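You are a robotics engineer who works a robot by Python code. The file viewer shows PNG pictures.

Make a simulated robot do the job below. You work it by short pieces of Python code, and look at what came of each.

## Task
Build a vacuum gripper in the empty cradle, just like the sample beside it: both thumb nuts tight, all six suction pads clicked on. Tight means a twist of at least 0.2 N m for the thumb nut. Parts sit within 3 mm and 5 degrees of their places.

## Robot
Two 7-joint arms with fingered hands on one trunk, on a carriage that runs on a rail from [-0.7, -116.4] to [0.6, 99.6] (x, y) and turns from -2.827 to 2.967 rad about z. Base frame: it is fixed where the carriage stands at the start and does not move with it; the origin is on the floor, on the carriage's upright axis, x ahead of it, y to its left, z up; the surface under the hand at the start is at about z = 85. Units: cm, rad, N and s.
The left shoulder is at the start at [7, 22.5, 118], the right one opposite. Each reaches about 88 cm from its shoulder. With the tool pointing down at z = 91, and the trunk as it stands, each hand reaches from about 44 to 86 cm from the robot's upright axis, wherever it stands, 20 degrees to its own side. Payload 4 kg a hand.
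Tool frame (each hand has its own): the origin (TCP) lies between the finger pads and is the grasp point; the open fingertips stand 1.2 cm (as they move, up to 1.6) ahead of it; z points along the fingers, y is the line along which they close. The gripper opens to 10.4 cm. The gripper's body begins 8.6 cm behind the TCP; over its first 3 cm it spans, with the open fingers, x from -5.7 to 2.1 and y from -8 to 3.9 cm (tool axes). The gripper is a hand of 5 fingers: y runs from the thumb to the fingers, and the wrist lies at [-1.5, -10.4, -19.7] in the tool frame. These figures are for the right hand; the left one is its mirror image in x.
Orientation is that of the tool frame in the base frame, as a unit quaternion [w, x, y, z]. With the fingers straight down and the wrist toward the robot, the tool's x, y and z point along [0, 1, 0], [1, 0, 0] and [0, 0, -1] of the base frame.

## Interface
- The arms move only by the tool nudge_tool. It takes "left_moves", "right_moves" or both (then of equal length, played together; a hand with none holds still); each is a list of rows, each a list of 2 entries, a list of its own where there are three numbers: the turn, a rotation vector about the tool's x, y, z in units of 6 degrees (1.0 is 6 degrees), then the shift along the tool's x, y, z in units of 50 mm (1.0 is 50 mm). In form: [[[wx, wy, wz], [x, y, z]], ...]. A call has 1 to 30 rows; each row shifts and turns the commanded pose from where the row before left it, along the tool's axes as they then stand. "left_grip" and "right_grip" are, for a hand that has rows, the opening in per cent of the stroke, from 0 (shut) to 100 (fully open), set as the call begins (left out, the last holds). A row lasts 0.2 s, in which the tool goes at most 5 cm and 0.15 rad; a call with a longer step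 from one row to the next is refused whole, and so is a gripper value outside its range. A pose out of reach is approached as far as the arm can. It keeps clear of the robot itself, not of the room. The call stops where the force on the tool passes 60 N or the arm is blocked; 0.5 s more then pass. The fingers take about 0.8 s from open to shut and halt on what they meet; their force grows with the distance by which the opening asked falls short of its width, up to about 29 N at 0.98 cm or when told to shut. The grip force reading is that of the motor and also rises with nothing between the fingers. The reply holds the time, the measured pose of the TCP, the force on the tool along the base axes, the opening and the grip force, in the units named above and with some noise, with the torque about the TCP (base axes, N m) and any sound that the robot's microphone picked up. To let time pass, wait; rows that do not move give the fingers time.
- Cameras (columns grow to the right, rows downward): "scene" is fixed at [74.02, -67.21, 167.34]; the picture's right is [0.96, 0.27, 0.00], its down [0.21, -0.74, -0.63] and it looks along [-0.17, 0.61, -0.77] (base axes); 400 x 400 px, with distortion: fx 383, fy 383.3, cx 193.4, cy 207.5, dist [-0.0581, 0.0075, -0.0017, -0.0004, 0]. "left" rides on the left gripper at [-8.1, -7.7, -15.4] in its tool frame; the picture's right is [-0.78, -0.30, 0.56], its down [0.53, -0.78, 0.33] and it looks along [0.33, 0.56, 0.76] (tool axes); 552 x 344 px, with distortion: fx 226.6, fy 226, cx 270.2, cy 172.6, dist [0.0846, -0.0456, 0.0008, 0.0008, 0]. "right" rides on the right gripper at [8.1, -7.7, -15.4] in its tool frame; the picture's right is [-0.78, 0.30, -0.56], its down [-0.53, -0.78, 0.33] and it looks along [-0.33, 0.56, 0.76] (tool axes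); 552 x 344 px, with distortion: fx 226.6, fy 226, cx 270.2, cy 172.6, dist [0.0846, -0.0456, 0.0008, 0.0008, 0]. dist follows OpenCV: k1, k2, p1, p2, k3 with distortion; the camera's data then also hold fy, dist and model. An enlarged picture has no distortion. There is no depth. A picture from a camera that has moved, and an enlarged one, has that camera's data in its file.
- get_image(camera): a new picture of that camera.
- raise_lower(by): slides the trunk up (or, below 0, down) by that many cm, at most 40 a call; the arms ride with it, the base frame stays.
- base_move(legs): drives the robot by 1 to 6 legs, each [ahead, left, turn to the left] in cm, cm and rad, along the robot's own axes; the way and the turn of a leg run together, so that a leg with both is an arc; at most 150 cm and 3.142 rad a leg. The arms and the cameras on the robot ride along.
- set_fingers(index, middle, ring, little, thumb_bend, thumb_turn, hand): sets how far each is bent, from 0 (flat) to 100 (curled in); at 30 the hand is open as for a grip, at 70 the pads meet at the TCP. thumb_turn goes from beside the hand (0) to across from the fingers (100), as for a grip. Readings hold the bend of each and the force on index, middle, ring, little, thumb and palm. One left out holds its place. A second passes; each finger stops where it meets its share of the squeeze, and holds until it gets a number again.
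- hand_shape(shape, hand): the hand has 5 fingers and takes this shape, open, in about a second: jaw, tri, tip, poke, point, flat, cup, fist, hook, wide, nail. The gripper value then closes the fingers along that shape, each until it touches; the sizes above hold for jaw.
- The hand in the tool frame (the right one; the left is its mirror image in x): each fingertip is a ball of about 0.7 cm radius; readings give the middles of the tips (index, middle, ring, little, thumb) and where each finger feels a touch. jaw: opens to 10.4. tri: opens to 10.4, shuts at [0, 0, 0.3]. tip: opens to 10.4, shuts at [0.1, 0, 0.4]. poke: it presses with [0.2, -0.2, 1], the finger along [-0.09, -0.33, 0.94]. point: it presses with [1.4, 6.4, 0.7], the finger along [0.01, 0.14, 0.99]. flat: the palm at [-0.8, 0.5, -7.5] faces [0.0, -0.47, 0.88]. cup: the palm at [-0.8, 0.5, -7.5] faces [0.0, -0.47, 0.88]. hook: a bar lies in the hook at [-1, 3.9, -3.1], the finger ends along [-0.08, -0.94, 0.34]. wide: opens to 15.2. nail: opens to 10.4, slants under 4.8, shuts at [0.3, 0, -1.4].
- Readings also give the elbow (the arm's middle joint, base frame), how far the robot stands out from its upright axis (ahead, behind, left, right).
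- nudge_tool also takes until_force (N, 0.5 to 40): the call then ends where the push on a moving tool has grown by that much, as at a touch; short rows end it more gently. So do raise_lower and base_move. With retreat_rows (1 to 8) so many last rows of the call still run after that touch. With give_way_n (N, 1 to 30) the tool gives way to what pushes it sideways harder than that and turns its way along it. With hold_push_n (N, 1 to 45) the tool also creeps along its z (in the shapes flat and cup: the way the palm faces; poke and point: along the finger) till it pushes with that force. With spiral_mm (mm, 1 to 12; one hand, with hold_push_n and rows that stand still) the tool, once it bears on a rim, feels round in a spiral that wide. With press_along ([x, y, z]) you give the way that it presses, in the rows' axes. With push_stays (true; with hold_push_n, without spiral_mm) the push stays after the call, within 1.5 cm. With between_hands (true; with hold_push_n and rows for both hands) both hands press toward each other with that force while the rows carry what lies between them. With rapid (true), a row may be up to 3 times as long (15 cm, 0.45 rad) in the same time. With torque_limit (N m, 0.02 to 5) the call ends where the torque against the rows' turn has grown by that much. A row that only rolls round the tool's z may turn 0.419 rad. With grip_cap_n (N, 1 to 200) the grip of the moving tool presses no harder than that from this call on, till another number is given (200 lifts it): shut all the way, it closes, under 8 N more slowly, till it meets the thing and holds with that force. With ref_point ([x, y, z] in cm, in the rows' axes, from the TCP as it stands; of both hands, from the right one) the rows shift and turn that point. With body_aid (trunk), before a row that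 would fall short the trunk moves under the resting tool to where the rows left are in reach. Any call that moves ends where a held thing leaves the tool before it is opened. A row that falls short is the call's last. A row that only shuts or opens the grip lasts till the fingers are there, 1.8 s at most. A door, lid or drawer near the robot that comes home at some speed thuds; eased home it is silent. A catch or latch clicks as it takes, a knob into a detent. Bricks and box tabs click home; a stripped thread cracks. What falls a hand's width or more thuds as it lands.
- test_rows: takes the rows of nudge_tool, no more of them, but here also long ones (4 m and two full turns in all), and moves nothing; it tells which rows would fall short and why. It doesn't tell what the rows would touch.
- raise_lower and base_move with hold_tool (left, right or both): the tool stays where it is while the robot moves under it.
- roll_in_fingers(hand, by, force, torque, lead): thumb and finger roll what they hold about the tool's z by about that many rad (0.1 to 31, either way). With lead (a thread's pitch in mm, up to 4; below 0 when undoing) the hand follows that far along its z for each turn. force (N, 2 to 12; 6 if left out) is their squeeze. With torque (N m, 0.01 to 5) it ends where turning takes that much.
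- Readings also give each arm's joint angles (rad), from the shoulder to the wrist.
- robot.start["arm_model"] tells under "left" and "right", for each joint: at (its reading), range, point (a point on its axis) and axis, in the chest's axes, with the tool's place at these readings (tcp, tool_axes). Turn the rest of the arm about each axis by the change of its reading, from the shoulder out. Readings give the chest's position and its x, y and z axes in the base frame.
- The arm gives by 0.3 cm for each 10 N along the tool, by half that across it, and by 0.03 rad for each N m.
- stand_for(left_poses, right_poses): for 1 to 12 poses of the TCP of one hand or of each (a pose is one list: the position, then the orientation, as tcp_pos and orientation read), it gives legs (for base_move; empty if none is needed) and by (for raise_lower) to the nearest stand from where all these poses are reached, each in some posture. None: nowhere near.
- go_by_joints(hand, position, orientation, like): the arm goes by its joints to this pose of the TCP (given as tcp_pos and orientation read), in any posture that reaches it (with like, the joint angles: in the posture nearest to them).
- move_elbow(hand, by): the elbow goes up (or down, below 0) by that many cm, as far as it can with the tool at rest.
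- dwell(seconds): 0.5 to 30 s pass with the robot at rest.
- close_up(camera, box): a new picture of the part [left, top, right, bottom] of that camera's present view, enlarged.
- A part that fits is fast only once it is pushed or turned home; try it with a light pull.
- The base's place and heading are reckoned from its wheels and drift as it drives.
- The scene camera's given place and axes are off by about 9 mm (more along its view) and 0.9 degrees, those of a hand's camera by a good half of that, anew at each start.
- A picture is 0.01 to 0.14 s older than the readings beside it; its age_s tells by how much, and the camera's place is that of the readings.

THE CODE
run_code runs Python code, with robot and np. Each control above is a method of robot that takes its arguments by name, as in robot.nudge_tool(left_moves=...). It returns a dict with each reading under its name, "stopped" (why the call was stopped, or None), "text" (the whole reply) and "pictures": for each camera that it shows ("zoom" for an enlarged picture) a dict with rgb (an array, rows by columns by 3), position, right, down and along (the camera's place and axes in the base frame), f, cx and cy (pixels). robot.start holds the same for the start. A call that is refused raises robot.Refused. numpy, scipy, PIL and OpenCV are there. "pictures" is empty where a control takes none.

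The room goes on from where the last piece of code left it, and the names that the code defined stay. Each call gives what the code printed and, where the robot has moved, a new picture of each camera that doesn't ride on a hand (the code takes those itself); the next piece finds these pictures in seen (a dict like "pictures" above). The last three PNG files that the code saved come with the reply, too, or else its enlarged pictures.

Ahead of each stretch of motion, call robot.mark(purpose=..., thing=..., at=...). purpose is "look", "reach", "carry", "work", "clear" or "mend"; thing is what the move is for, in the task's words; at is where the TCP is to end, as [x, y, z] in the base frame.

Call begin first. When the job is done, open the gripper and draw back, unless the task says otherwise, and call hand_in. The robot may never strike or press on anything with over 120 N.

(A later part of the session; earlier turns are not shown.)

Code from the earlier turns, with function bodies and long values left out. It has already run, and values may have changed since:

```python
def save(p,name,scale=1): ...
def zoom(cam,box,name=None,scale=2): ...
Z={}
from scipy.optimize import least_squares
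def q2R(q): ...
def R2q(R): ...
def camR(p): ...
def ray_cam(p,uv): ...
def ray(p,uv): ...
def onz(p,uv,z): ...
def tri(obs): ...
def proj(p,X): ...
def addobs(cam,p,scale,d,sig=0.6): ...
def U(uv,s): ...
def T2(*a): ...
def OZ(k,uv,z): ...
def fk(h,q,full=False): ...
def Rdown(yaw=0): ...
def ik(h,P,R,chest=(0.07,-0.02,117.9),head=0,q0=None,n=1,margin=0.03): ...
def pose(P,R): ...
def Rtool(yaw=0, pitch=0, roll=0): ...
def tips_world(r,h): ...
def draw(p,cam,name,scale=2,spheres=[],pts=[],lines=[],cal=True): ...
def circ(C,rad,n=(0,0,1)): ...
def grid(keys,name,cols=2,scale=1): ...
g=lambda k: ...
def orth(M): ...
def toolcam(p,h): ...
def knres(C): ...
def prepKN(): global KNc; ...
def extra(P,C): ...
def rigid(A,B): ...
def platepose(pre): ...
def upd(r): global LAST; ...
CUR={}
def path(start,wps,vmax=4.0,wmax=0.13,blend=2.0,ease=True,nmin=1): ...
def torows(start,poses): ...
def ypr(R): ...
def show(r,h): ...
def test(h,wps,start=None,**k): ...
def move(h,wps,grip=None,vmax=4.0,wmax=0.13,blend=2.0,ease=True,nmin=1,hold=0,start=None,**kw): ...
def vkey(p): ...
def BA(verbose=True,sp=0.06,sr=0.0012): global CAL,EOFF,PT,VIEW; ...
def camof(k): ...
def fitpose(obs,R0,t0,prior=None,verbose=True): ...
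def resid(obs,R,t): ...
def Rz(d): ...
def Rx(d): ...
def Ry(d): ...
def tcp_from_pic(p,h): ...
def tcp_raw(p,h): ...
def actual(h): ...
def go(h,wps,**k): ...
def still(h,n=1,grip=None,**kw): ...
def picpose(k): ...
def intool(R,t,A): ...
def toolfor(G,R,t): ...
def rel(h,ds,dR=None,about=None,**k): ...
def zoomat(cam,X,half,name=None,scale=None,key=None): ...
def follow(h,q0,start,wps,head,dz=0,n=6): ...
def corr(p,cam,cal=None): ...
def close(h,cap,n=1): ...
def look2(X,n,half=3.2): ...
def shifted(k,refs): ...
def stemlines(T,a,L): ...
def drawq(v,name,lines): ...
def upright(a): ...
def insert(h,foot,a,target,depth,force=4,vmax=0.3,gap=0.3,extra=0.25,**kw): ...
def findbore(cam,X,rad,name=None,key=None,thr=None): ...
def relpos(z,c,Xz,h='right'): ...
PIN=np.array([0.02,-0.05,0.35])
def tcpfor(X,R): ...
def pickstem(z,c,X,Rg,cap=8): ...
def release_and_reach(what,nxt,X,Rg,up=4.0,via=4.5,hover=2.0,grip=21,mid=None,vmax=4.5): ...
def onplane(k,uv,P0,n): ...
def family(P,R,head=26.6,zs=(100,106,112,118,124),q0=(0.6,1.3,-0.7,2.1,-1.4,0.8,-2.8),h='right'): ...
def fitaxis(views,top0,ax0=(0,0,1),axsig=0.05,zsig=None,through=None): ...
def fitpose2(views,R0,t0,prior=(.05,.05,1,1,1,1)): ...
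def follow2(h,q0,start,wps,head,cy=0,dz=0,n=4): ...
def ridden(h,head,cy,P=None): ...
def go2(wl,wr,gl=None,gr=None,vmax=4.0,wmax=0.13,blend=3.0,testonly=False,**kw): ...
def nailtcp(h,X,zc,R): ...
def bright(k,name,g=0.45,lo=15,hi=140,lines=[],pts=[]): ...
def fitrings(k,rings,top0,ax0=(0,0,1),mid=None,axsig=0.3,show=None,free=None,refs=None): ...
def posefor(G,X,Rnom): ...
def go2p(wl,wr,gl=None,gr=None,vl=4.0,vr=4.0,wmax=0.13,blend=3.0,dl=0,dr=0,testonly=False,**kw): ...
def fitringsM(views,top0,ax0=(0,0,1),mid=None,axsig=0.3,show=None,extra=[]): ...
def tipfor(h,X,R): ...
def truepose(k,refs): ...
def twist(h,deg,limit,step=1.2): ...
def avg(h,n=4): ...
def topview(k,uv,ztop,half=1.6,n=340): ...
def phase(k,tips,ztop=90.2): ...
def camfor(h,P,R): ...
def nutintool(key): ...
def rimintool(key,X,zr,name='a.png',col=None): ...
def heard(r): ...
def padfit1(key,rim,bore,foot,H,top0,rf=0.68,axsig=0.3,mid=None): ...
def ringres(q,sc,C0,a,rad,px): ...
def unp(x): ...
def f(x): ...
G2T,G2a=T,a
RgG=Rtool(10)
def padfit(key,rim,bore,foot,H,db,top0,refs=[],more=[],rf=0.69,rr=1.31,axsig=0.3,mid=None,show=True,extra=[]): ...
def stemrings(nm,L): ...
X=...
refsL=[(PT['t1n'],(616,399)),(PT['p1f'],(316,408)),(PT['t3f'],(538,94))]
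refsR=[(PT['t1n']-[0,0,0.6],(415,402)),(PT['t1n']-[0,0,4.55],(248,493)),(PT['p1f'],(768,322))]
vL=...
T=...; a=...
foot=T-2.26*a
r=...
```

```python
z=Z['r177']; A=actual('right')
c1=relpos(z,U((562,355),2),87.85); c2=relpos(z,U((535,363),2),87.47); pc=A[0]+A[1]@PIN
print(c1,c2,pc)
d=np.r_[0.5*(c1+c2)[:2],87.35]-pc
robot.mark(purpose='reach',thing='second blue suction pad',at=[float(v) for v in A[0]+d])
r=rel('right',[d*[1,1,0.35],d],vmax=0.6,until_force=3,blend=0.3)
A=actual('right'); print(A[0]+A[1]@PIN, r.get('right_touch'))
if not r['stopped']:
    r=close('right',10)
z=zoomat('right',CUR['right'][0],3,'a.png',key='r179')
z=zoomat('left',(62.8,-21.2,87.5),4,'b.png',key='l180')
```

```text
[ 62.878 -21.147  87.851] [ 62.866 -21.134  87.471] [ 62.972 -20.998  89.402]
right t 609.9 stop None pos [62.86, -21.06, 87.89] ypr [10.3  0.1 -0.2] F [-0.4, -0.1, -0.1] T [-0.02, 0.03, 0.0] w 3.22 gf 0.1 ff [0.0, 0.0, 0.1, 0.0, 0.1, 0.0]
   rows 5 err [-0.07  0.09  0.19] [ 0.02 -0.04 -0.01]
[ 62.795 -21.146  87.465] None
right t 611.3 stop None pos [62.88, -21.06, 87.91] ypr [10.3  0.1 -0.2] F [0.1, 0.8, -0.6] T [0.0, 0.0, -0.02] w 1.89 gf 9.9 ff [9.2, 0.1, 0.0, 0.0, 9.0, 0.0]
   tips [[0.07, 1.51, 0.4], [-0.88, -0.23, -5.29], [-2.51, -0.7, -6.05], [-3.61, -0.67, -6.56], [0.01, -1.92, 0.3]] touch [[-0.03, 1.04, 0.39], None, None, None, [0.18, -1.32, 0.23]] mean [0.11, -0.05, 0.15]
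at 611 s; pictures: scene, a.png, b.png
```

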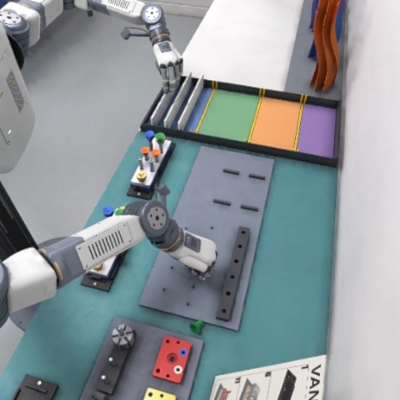

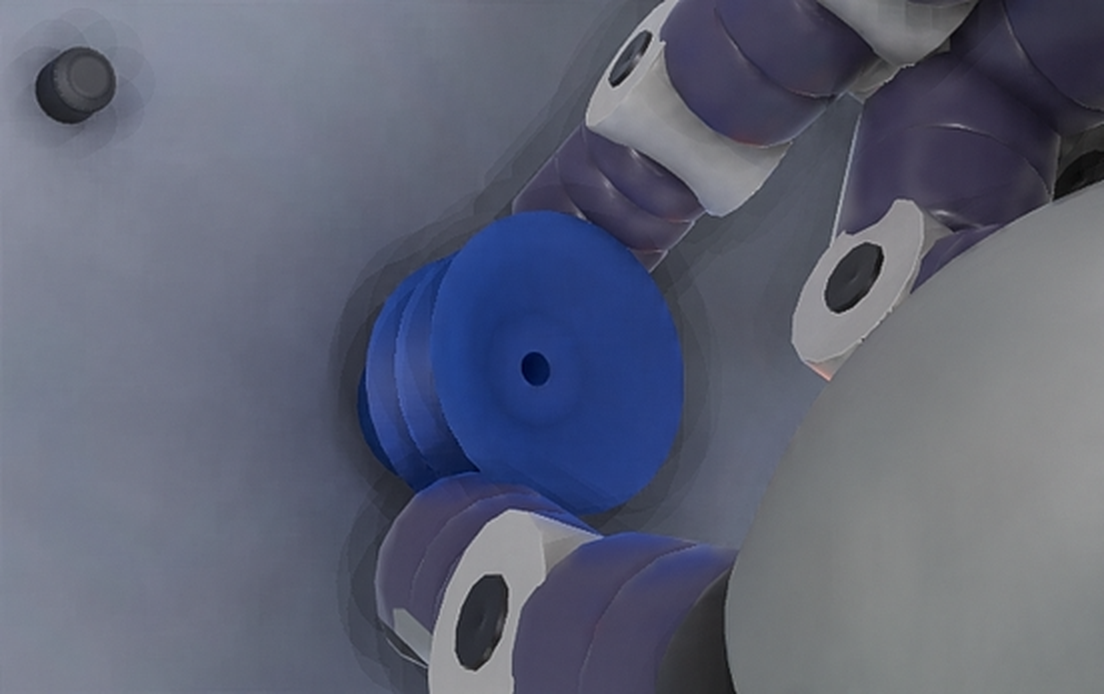

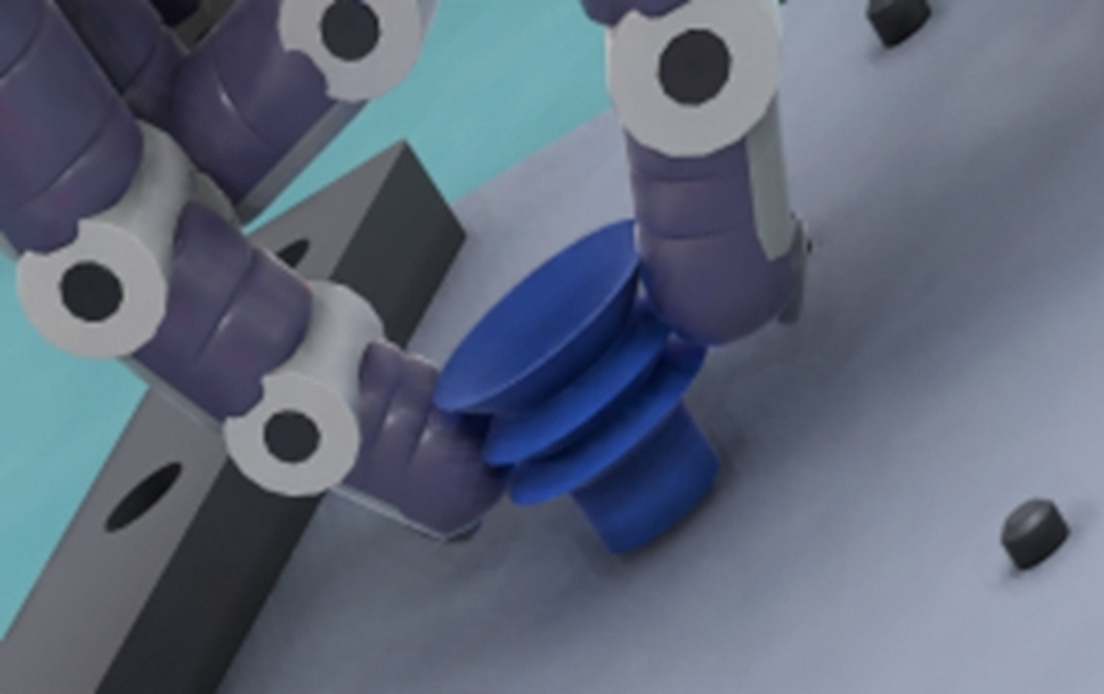

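```python
P,R=picpose('r179')
T,a,GB2=padfit('r179',[(432,325),(440,275),(465,240),(500,217),(540,211),(590,222),(640,263),(670,310),(685,380),(675,440),(650,485),(610,512),(470,460),(442,400)],(535,369),[(358,402),(364,372),(364,440),(385,466)],2.26,0.38,(62.9,-21.1,88),mid=(P+R@np.array([0.06,-0.14,0.3]),0.55,np.array([0.04,0.04,1.0])),show=False)
tilt=np.degrees(np.arccos(-GB2[1][2])); print(tilt)
if tilt<9:
    X=PT['t3f']+[0,0,0.6]
    Pp,Rp=posefor(GB2,X,Rtool(57)); print(Pp,ypr(Rp))
    P,R=actual('right')
    robot.mark(purpose='carry',thing='second blue suction pad onto the far long stem of the -y row',at=[float(v) for v in Pp-[0,0,1.2]])
    wps=[(P+[0,0,5.5],R),(0.5*(P+Pp)+[0,0,8],Rtool(34)),(Pp+[0,0,4.5],Rp),(Pp,Rp)]
    t=test('right',wps,start=(P,R),vmax=3.5,wmax=0.12); print(t[:300])
    if t.startswith('every'):
        r=go('right',wps,vmax=3.5,wmax=0.12,blend=1.8,hold=1)
        print(r['right_fingertips'],r['right_touch'],r['right_joint angles'])
        z=zoomat('right',X+[0,0,0.5],3.5,'a.png',key='r181')
        z=zoomat('left',X+[-1,0,0],4.5,'b.png',key='l182')
```

```text
top [ 62.769 -21.03   88.028] axis [0.022 0.01  1.   ] tilt 1.4 res [-0.9  2.1  1.   0.3 -0.9  0.2 -0.2  0.7  0.4 -0.3  0.7  0.8  0.6 -1.6  1.1 -0.   0.   0.5  0.8 -1.3  1.1  3.2 -0.  -0.1 -0.1]
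tool: top [ 0.18  -0.063 -0.229] foot [ 0.176 -0.111  2.031] axis [ 0.002  0.021 -1.   ]
1.2102139279980189
[42.373  5.229 95.732] [56.999 -1.205  0.115]
every row is in reach
right fingertips at the last pose, as now bent (base frame): [[43.3, 6.5, 95.4], [42.9, 4.5, 101.1], [44.1, 3.2, 101.9], [45.0, 2.6, 102.4], [41.5, 3.7, 95.4]]
right t 614.8 stop None pos [42.63, 5.33, 95.85] ypr [56.9 -1.2  0.1] F [0.4, -0.4, 0.0] T [0.01, -0.01, 0.02] w 1.85 gf 10.0 ff [8.9, 0.1, 0.1, 0.1, 8.9, 0.1]
   rows 16 err [0.26 0.1  0.12] [-0.04  0.02 -0.13]
[[0.07, 1.51, 0.4], [-0.7, -0.18, -5.84], [-2.56, -0.54, -6.63], [-3.76, -0.57, -7.02], [0.01, -1.92, 0.3]] [[-0.01, 1.12, 0.39], None, None, None, [0.07, -1.34, 0.14]] [1.686, 0.515, -1.78, 2.15, -2.164, 1.009, -2.037]
at 615 s; pictures: scene, a.png, b.png
```

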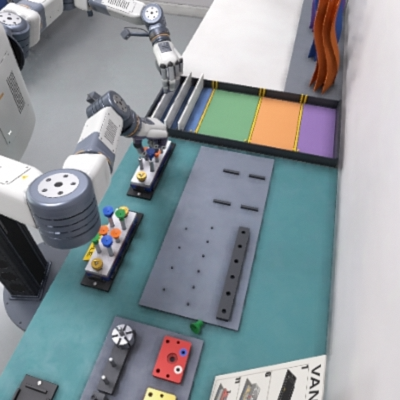

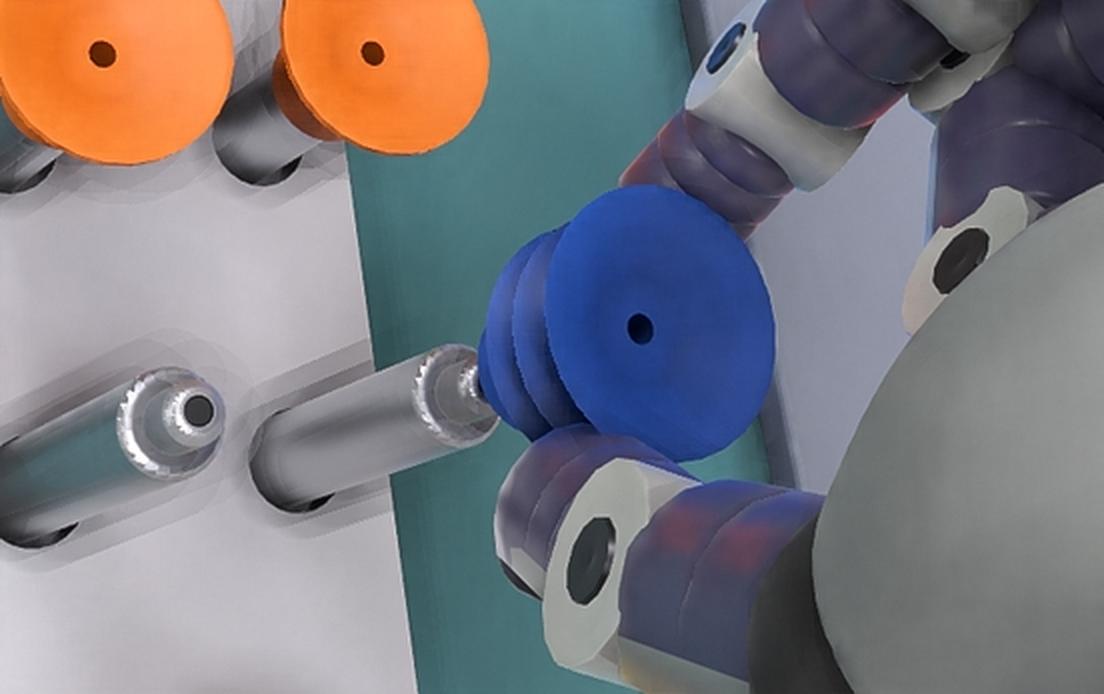

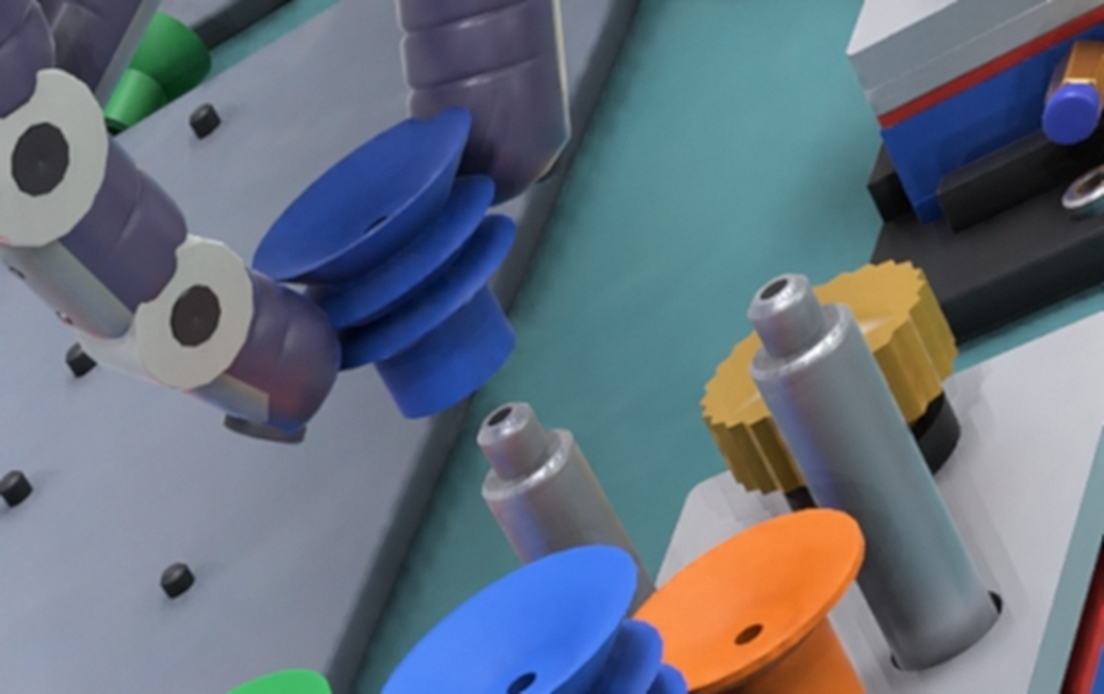

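```python
refsL=[(PT['t3f'],(499,416)),(PT['t3n'],(773,289))]
refsR=[(PT['t3n'],(199,410)),(PT['t3f']-[0,0,0.6],(457,395)),(PT['t3f']-[0,0,4.55],(292,458))]
vL=('l182',refsL,[(1.31,0,[(252,262),(265,232),(300,192),(350,152),(405,120),(455,107),(471,120),(455,160),(410,208),(350,252),(290,279),(265,277)]),(0.69,2.26,[(515,338),(503,365),(470,395),(435,414),(408,416)])],1.5)
T,a,GB2=padfit('r181',[(546,295),(554,245),(578,208),(612,188),(650,185),(695,198),(740,240),(765,285),(776,345),(768,395),(742,437),(700,460),(585,420),(556,365)],(640,328),[(478,362),(484,332),(483,392),(500,418)],2.26,0.38,X+[0,0,2.26],refs=refsR,more=[vL],extra=stemrings('t3f',4.55)+stemrings('t3n',4.55))
foot=T-2.26*a; print('foot',foot,foot-PT['t3f'])
```

```text
r181 shift [0.066 0.025 0.196]
   l182 shift [-0.016  0.107 -0.149]
top [42.335  5.268 96.076] axis [-0.011 -0.006  1.   ] tilt 0.7 res [-3.3 -0.6  0.7  0.6 -0.4  0.5 -0.4  0.2  0.6  1.   0.7 -1.  -0.7 -2.9 -0.4  1.1 -0.4 -0.3  0.2  0.1 -1.4  0.5  1.1  0.6  0.2 -0.1  1.   1.8  1.6
  0.8 -1.  -5.3  2.1  3.3  3.1  2.3 -0.6  0.   0. ]
   r181 shift [0.066 0.025 0.196]
tool: top [ 0.215 -0.072 -0.251] foot [ 0.196 -0.094  2.009] axis [ 0.008  0.01  -1.   ]
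foot [42.361  5.28  93.817] [0.176 0.01  0.717]
at 615 s; pictures: a.png, b.png
```

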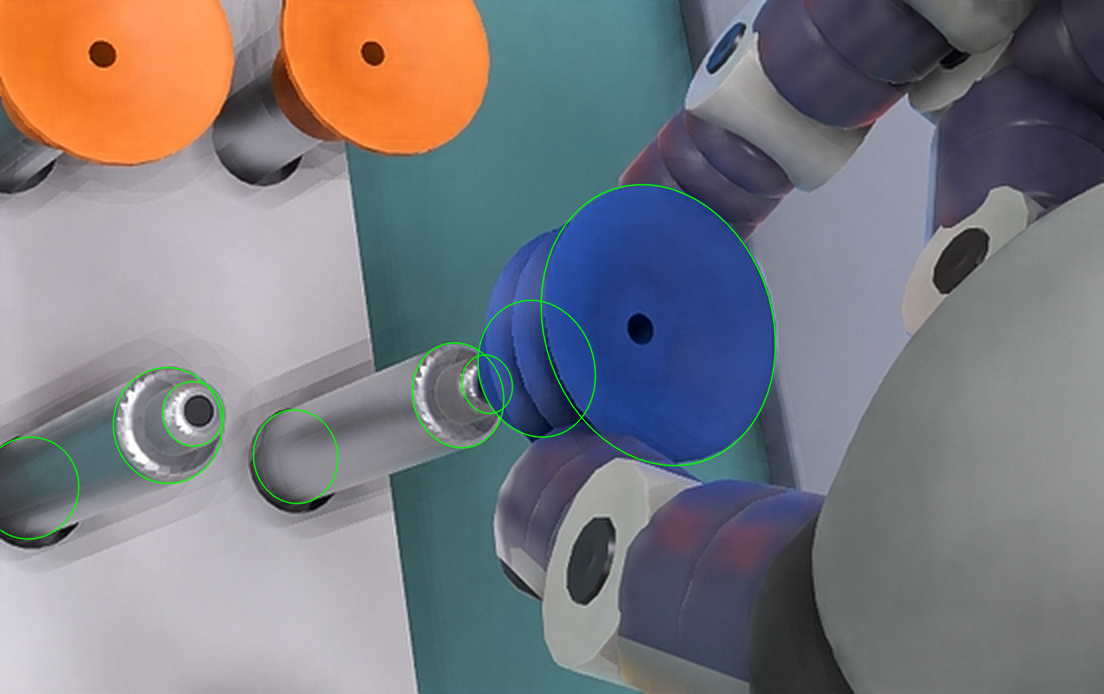

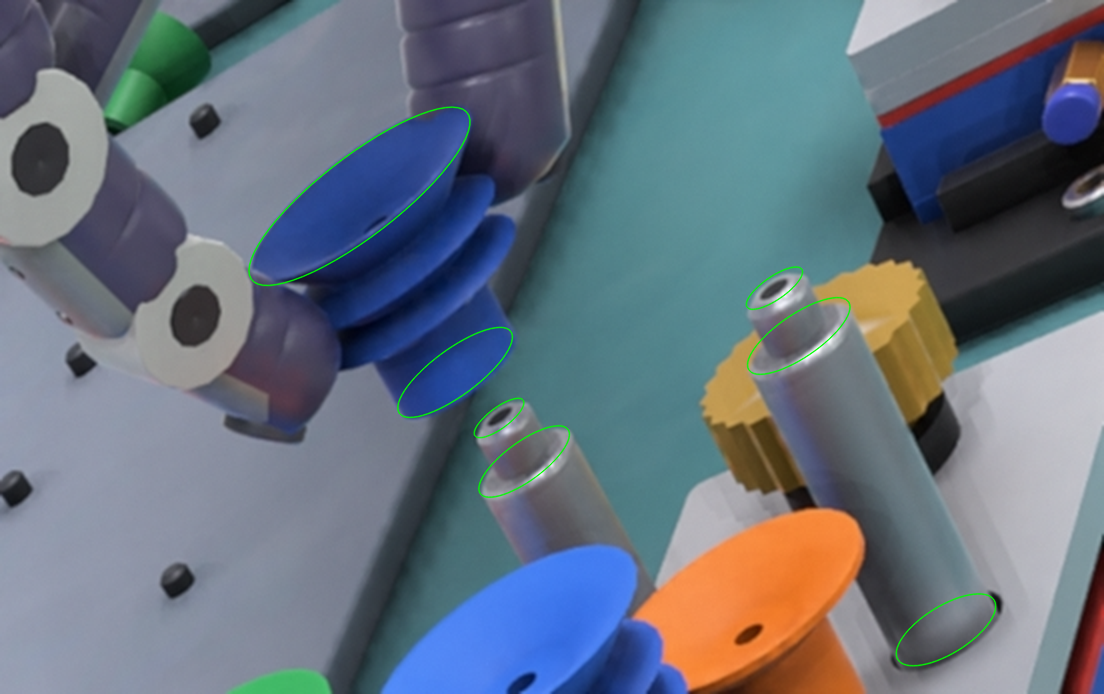

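```python
robot.mark(purpose='work',thing='second blue suction pad: press it onto its stem',at=[float(v) for v in CUR['right'][0]+PT['t3f']-foot-[0,0,0.6]])
r=insert('right',foot,a,PT['t3f'],0.6,force=5,vmax=0.2,gap=0.3,extra=0.35)
print(heard(r),r['right_fingertips'])
z=zoomat('right',X+[0,0,0.5],3.5,'a.png',key='r183')
z=zoomat('left',X+[-1,0,0],4.5,'b.png',key='l184')
```

```text
right t 617.5 stop stopped in row 10 (right hand): the force on the tool changed by as much as was asked; the commanded pose now lies on the row's line, as far along as the tool got pos [42.37, 5.32, 94.64] ypr [56.8 -0.9  0.5] F [-0.3, -0.2, 1.2] T [0.0, 0.02, 0.03] w 1.87 gf 9.0 ff [9.6, 0.1, 0.0, 0.1, 9.5, 0.0]
   left to the seat 0.18 touch [[-0.03, 1.04, 0.41], None, None, None, [0.08, -1.35, 0.23]] ['heard: snap']
['heard: snap'] [[0.07, 1.51, 0.4], [-0.7, -0.18, -5.84], [-2.56, -0.54, -6.63], [-3.76, -0.57, -7.02], [-0.01, -1.81, 0.12]]
at 617 s; pictures: scene, a.png, b.png
```

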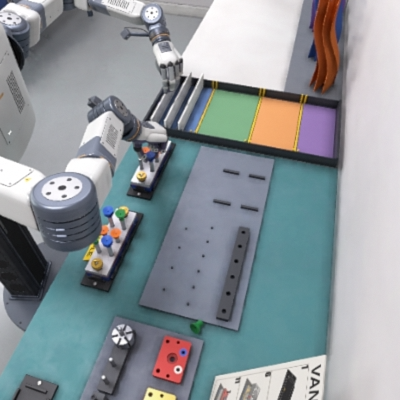

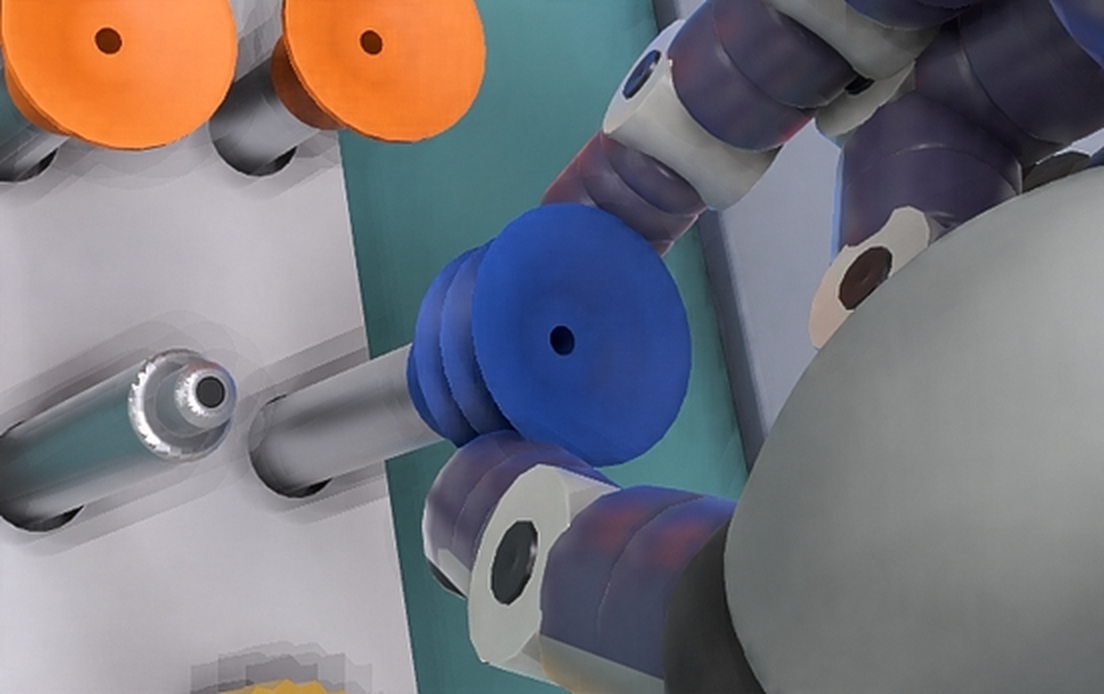

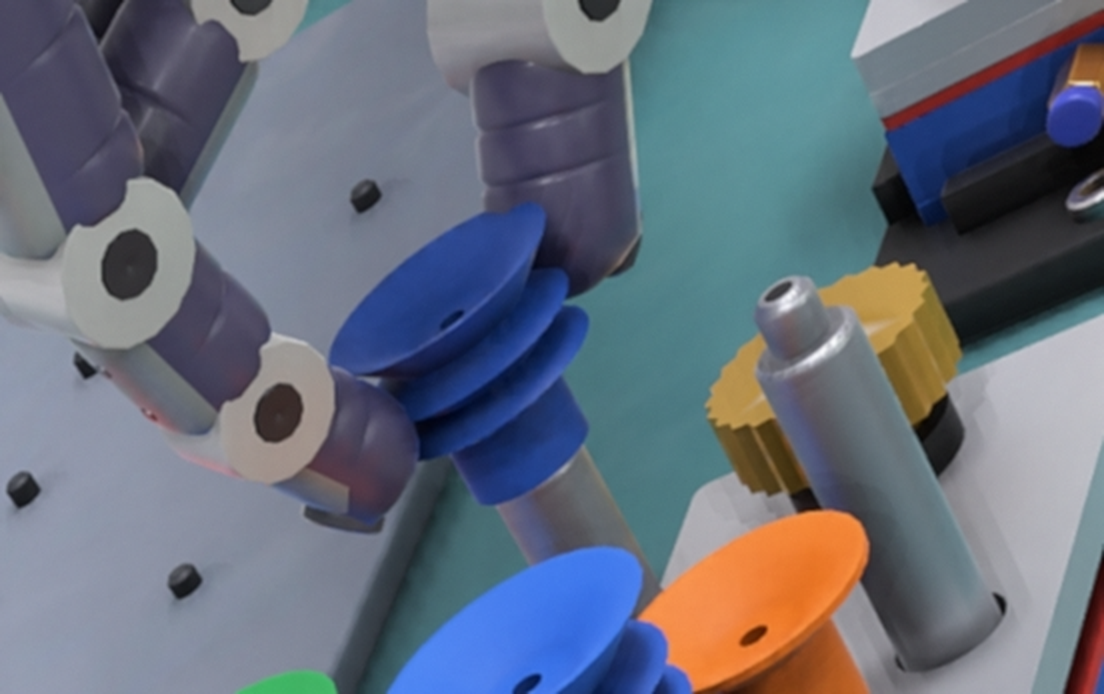

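```python
robot.mark(purpose='work',thing='second blue suction pad: light pull to check it',at=[float(v) for v in CUR['right'][0]+[0,0,0.2]])
r=rel('right',[[0,0,0.22]],vmax=0.1,hold=3,ease=False)
print(r['right_mean force'],heard(r))
z=zoomat('left',X+[-1,0,0],4.5,'c.png',key='l185')
CG2=G2T-0.45*G2a; RgL=Rtool(-22,0,12); G=tipfor('right',CG2+[0.05,0,0.05],RgL); print(CG2,G,RgL[:,2], 'pad axis in tool',RgL.T@G2a)
GG2=(RgL.T@(G2T-2.26*G2a-G),RgL.T@G2a)
Pp,Rp=posefor(GG2,PT['t3n']+[0,0,0.6],Rtool(78,0,-65)); print(Pp,ypr(Rp))
P,R=actual('right')
wps=[(P+[0,0,5],R),(G+[-2,3,9],RgL),(G+[0,0,5],RgL),(G+[0,0,2.2],RgL)]
wp2=[(G,RgL),(G+[0,0,8],RgL),(0.5*(G+Pp)+[3,0,14],Rtool(28,0,-25)),(Pp+[0,0,8],Rp),(Pp,Rp),(Pp-[0,0,1.5],Rp)]
t2=test('right',wps+wp2,start=(P,R),vmax=9,wmax=0.3); print(t2[:600])
if r['right_mean force'][2]<-0.8 and t2.startswith('every'):
    robot.mark(purpose='clear',thing='second blue suction pad on its stem',at=[float(P[0]),float(P[1]),float(P[2]+4)])
    r=still('right',1,grip=30)
    P,R=actual('right'); wps[0]=(P+[0,0,5],R)
    robot.mark(purpose='reach',thing='green suction pad that lies beside the mat',at=[float(v) for v in G+[0,0,2.2]])
    r=go('right',wps,vmax=4.5,wmax=0.14,blend=2.0,hold=1)
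    print(r['right_fingertips'],r['right_joint angles'])
    z=zoomat('right',CG2+[0,0,0.5],3.5,'a.png',key='r186')
    z=zoomat('scene',CG2+[0,0,1],6,'b.png',key='s77')
```

```text
right t 619.1 stop None pos [42.43, 5.18, 94.66] ypr [56.8 -0.9  0.5] F [0.9, -0.3, -2.3] T [0.03, 0.0, -0.03] w 1.8 gf 9.8 ff [8.9, 0.0, 0.0, 0.1, 8.6, 0.1]
   rows 6 err [ 0.11 -0.1  -0.12] [ 0.12  0.07 -0.03]
[-0.12, 0.48, -2.08] []
[ 65.802 -34.828  85.993] [ 65.864 -34.932  86.382] [ 0.078  0.193 -0.978] pad axis in tool [-0.9   -0.093 -0.426]
[38.625  5.483 95.662] [ 78.016   5.346 -64.647]
every row is in reach
right fingertips at the last pose, as now bent (base frame): [[39.3, 7.0, 93.9], [33.9, 6.8, 97.5], [34.0, 6.7, 99.4], [34.0, 6.8, 100.7], [38.5, 3.8, 94.4]]
right t 620.5 stop None pos [42.35, 5.33, 94.71] ypr [56.8 -0.9  0.5] F [0.3, -0.3, 0.5] T [0.0, 0.03, -0.01] w 3.16 gf 0.0 ff [0.0, 0.0, 0.0, 0.0, 0.0, 0.0]
   tips [[0.04, 2.3, 0.32], [-0.84, -0.39, -4.78], [-2.52, -0.66, -5.74], [-3.55, -0.85, -6.3], [0.03, -2.35, 0.31]] touch None mean [-0.06, 0.01, -0.65]
right t 623.9 stop None pos [66.17, -34.91, 88.85] ypr [-21.8  -0.   11.5] F [0.3, 0.2, 0.2] T [-0.04, -0.04, 0.02] w 3.16 gf 0.1 ff [0.1, 0.1, 0.0, 0.0, 0.0, 0.0]
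   rows 16 err [0.31 0.02 0.27] [-0.48  0.17  0.21]
[[0.04, 2.3, 0.32], [-0.84, -0.39, -4.78], [-2.5, -0.7, -5.67], [-3.58, -0.81, -6.27], [0.03, -2.35, 0.31]] [1.517, 1.278, -1.82, 1.799, -2.311, 0.935, -1.604]
at 624 s; pictures: scene, c.png, a.png, b.png
```

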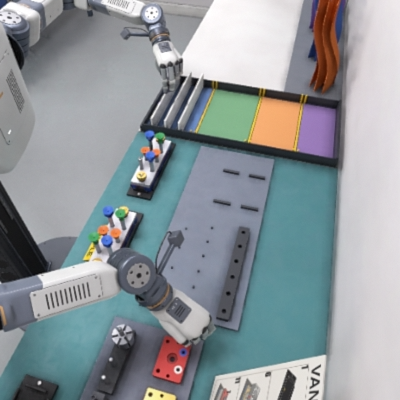

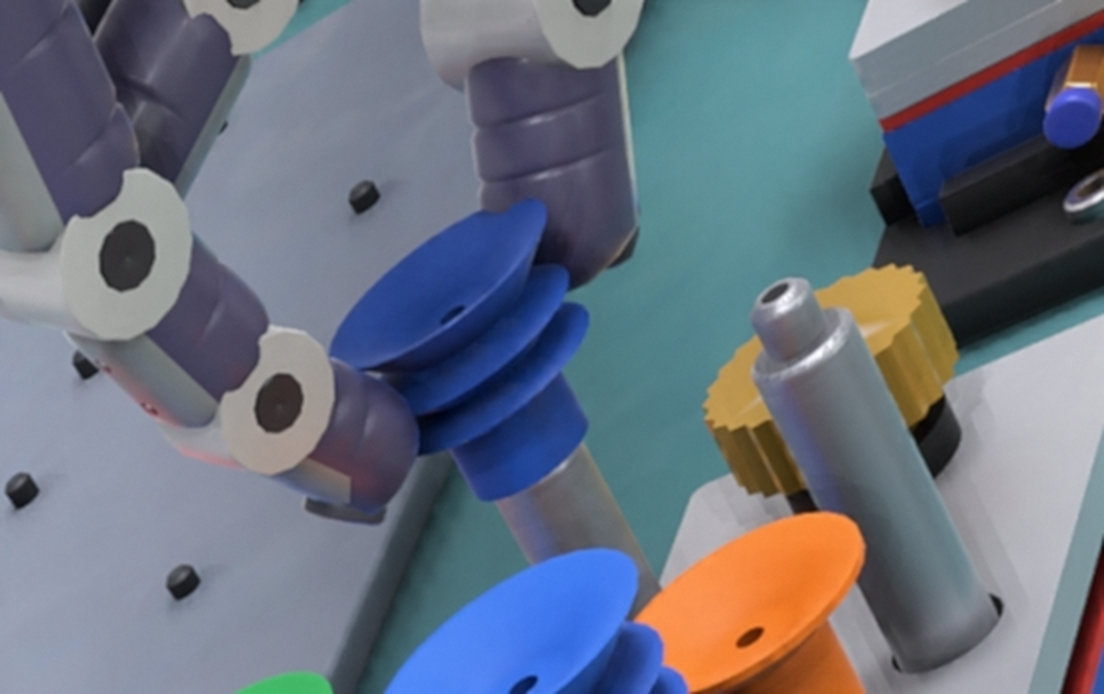

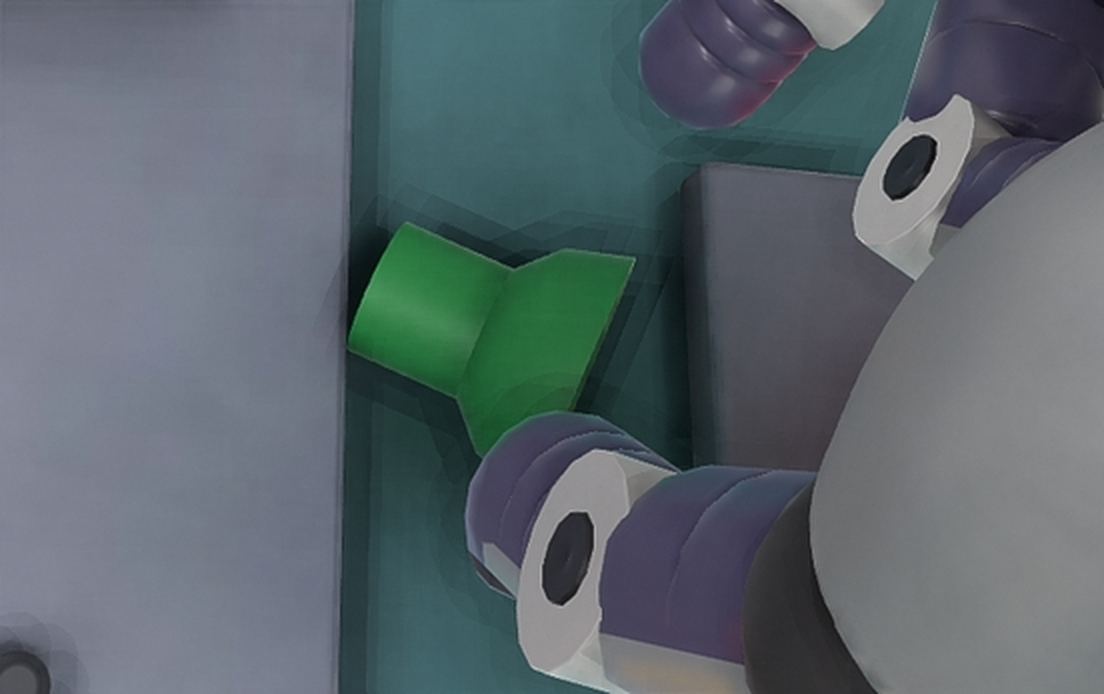

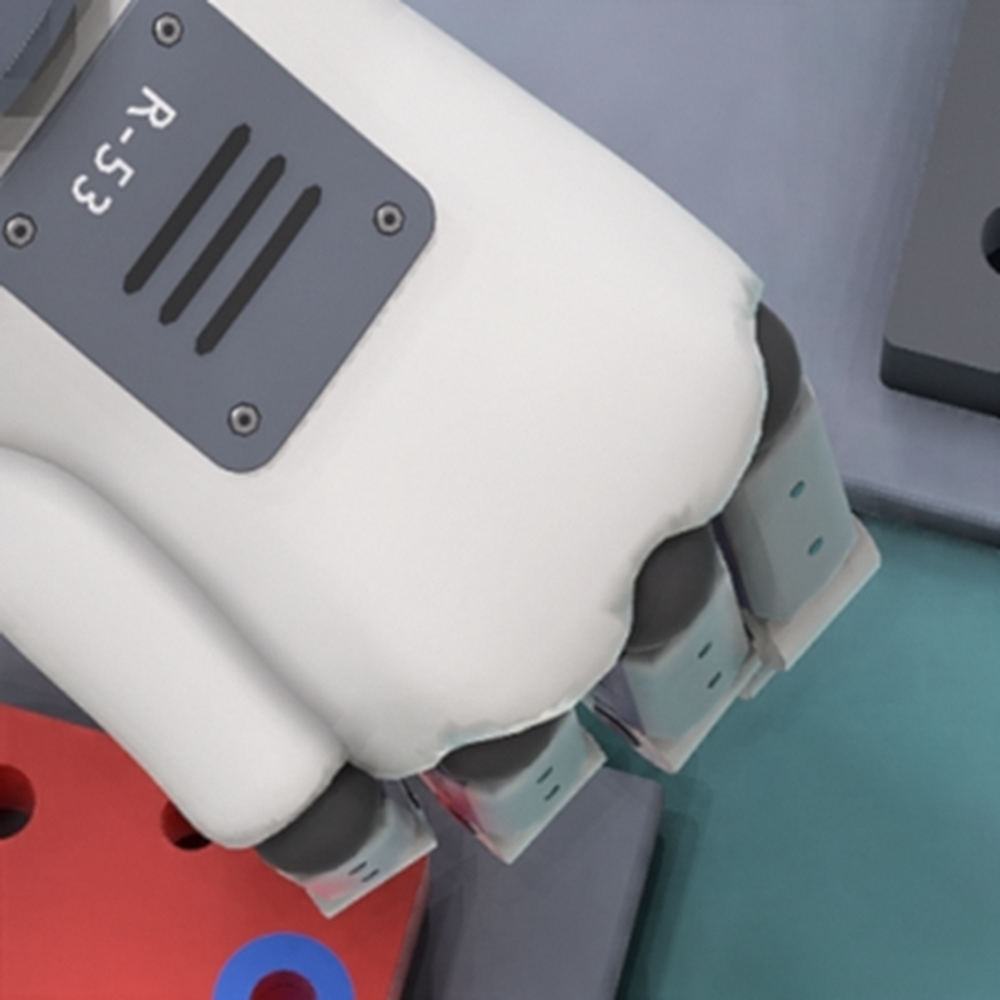

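```python
z=Z['r186']; q=corr(z,'right'); Pp_,Rp_=tcp_raw(z,'right'); A=actual('right'); 
zs=[actual('right')[0] for _ in range(4)]; Am=np.mean(zs,0); print(Pp_,Am)
q['position']=q['position']+Am-Pp_
def f(x):
    az=x[2]; el=np.radians(14); a=np.array([np.cos(el)*np.cos(az),np.cos(el)*np.sin(az),np.sin(el)]); T=np.r_[x[:2],x[3]]
    return np.r_[np.array(ringres(q,2,T,a,1.31,[(636,259),(603,343),(576,405)])+ringres(q,2,T-2.26*a,a,0.695,[(407,223),(348,347),(372,280),(357,315),(390,245)])+ringres(q,2,T-1.085*a,a,0.695,[(513,269),(458,400),(480,335)]))/2,(x[3]-86.12)/0.05]
s=least_squares(f,[65.6,-35.2,np.radians(242.5),86.1]); print(s.x,np.degrees(s.x[2]),s.fun.round(1))
az=s.x[2]; el=np.radians(14); a=np.array([np.cos(el)*np.cos(az),np.cos(el)*np.sin(az),np.sin(el)]); T=np.r_[s.x[:2],s.x[3]]
CG2=T-0.42*a; print('pinch at',CG2,'now',Am+A[1]@PIN)
for px in [(352,50),(340,600)]: print('mat edge',onz(q,U(px,2),85.6))
for px in [(703,165),(715,450),(860,176)]: print('other mat',onz(q,U(px,2),85.6))
Pg=CG2+[0,0,0.05]-A[1]@PIN
tips=[Pg+A[1]@np.array(t_) for t_ in LAST['right_fingertips']]; print(np.round(tips,2))
draw(dict(z,position=q['position'],right=q['right'],down=q['down'],along=q['along']),'right','a.png',2,pts=[CG2],lines=[circ(T,1.31,a),circ(T-2.26*a,0.695,a),circ(T-1.085*a,0.695,a),circ(tips[0],0.72,q['along']),circ(tips[4],0.72,q['along'])],cal=False)
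```

```text
[ 66.097 -34.995  88.738] [ 66.119 -34.97   88.772]
[ 65.653 -35.203   4.241  86.167] 242.99613634522015 [0.5 1.4 1.8 0.2 0.2 0.9 0.7 1.  0.9 1.4 0.1 0.9]
pinch at [ 65.838 -34.839  86.065] now [ 66.106 -34.868  88.433]
mat edge [ 69.175 -32.917  85.6  ]
mat edge [ 63.599 -32.897  85.6  ]
other mat [ 68.263 -36.956  85.6  ]
other mat [ 65.138 -36.897  85.6  ]
other mat [ 68.311 -38.942  85.6  ]
[[ 68.03 -35.7   86.15]
 [ 64.83 -36.45  90.97]
 [ 63.87 -38.01  91.51]
 [ 63.34 -39.07  91.88]
 [ 63.7  -33.98  86.16]]
at 624 s; pictures: a.png
```

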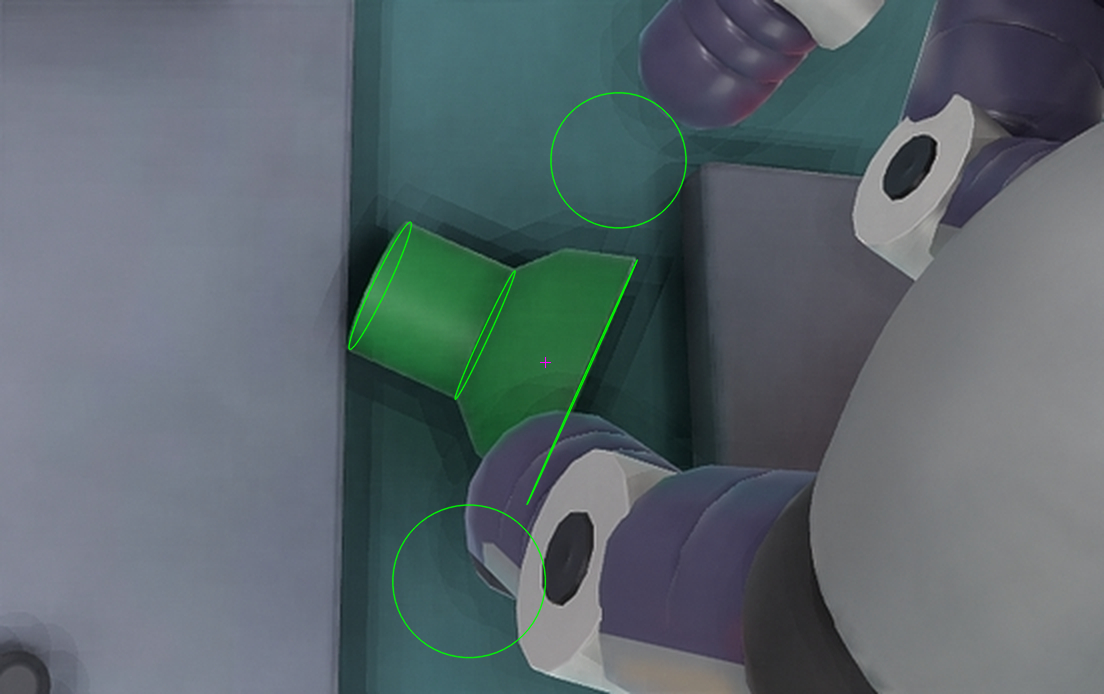

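```python
dR=Rz(np.radians(-3)); A=actual('right'); pc=Am+A[1]@PIN
d=CG2+[0,0,-0.07]-pc
robot.mark(purpose='reach',thing='green suction pad that lies beside the mat',at=[float(v) for v in A[0]+d])
R2=dR@A[1]; P2=A[0]+A[1]@PIN+d-R2@PIN
r=go('right',[(P2+[0,0,1.5],R2),(P2,R2)],vmax=0.55,wmax=0.04,until_force=3,blend=0.3)
zs=[actual('right')[0] for _ in range(4)]; Am=np.mean(zs,0); A=actual('right'); print(Am+A[1]@PIN-CG2, r.get('right_touch'))
z=zoomat('right',CG2+[0,0,0.3],3.2,'a.png',key='r187')
Pp_,_=tcp_raw(z,'right'); q=corr(z,'right'); q['position']=q['position']+Am-Pp_
draw(dict(z,position=q['position'],right=q['right'],down=q['down'],along=q['along']),'right','a.png',2,pts=[CG2,Am+A[1]@PIN],lines=[circ(T,1.31,a),circ(T-2.26*a,0.695,a),circ(T-1.085*a,0.695,a)],cal=False)
```

```text
right t 625.6 stop None pos [65.68, -34.67, 86.27] ypr [-21.8  -0.   11.5] F [0.6, 0.3, 0.4] T [0.02, 0.01, -0.03] w 3.16 gf 0.0 ff [0.1, 0.0, 0.1, 0.1, 0.0, 0.1]
   rows 7 err [-0.17  0.27 -0.06] [-0.07 -0.03  0.03]
[-0.219  0.113 -0.13 ] None
at 626 s; pictures: scene, a.png
```

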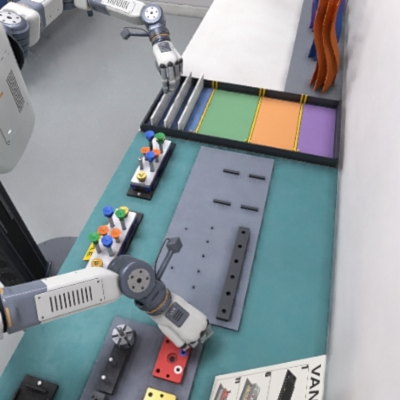

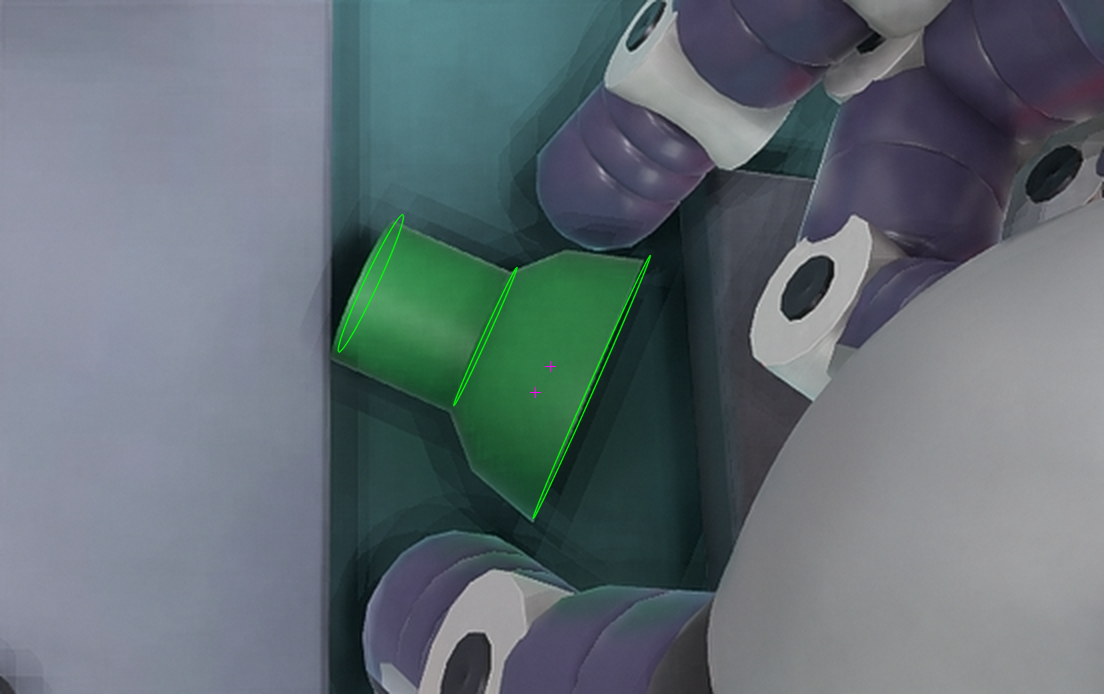

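```python
r=close('right',10)
z=zoomat('right',CG2+[0,0,0.3],3.2,'a.png',key='r188')
```

```text
right t 627.0 stop None pos [65.7, -34.67, 86.3] ypr [-21.8  -0.   11.5] F [0.0, 1.0, 0.5] T [0.02, 0.01, 0.02] w 1.85 gf 9.8 ff [7.7, 0.0, 0.0, 0.0, 7.3, 0.0]
   tips [[0.13, 1.49, 0.37], [-0.89, -0.33, -5.16], [-2.49, -0.7, -6.0], [-3.63, -0.67, -6.58], [0.03, -1.81, 0.28]] touch [[-0.04, 0.95, 0.34], None, None, None, [-0.21, -1.34, 0.19]] mean [0.08, -0.41, -0.15]
at 627 s; pictures: scene, a.png
```

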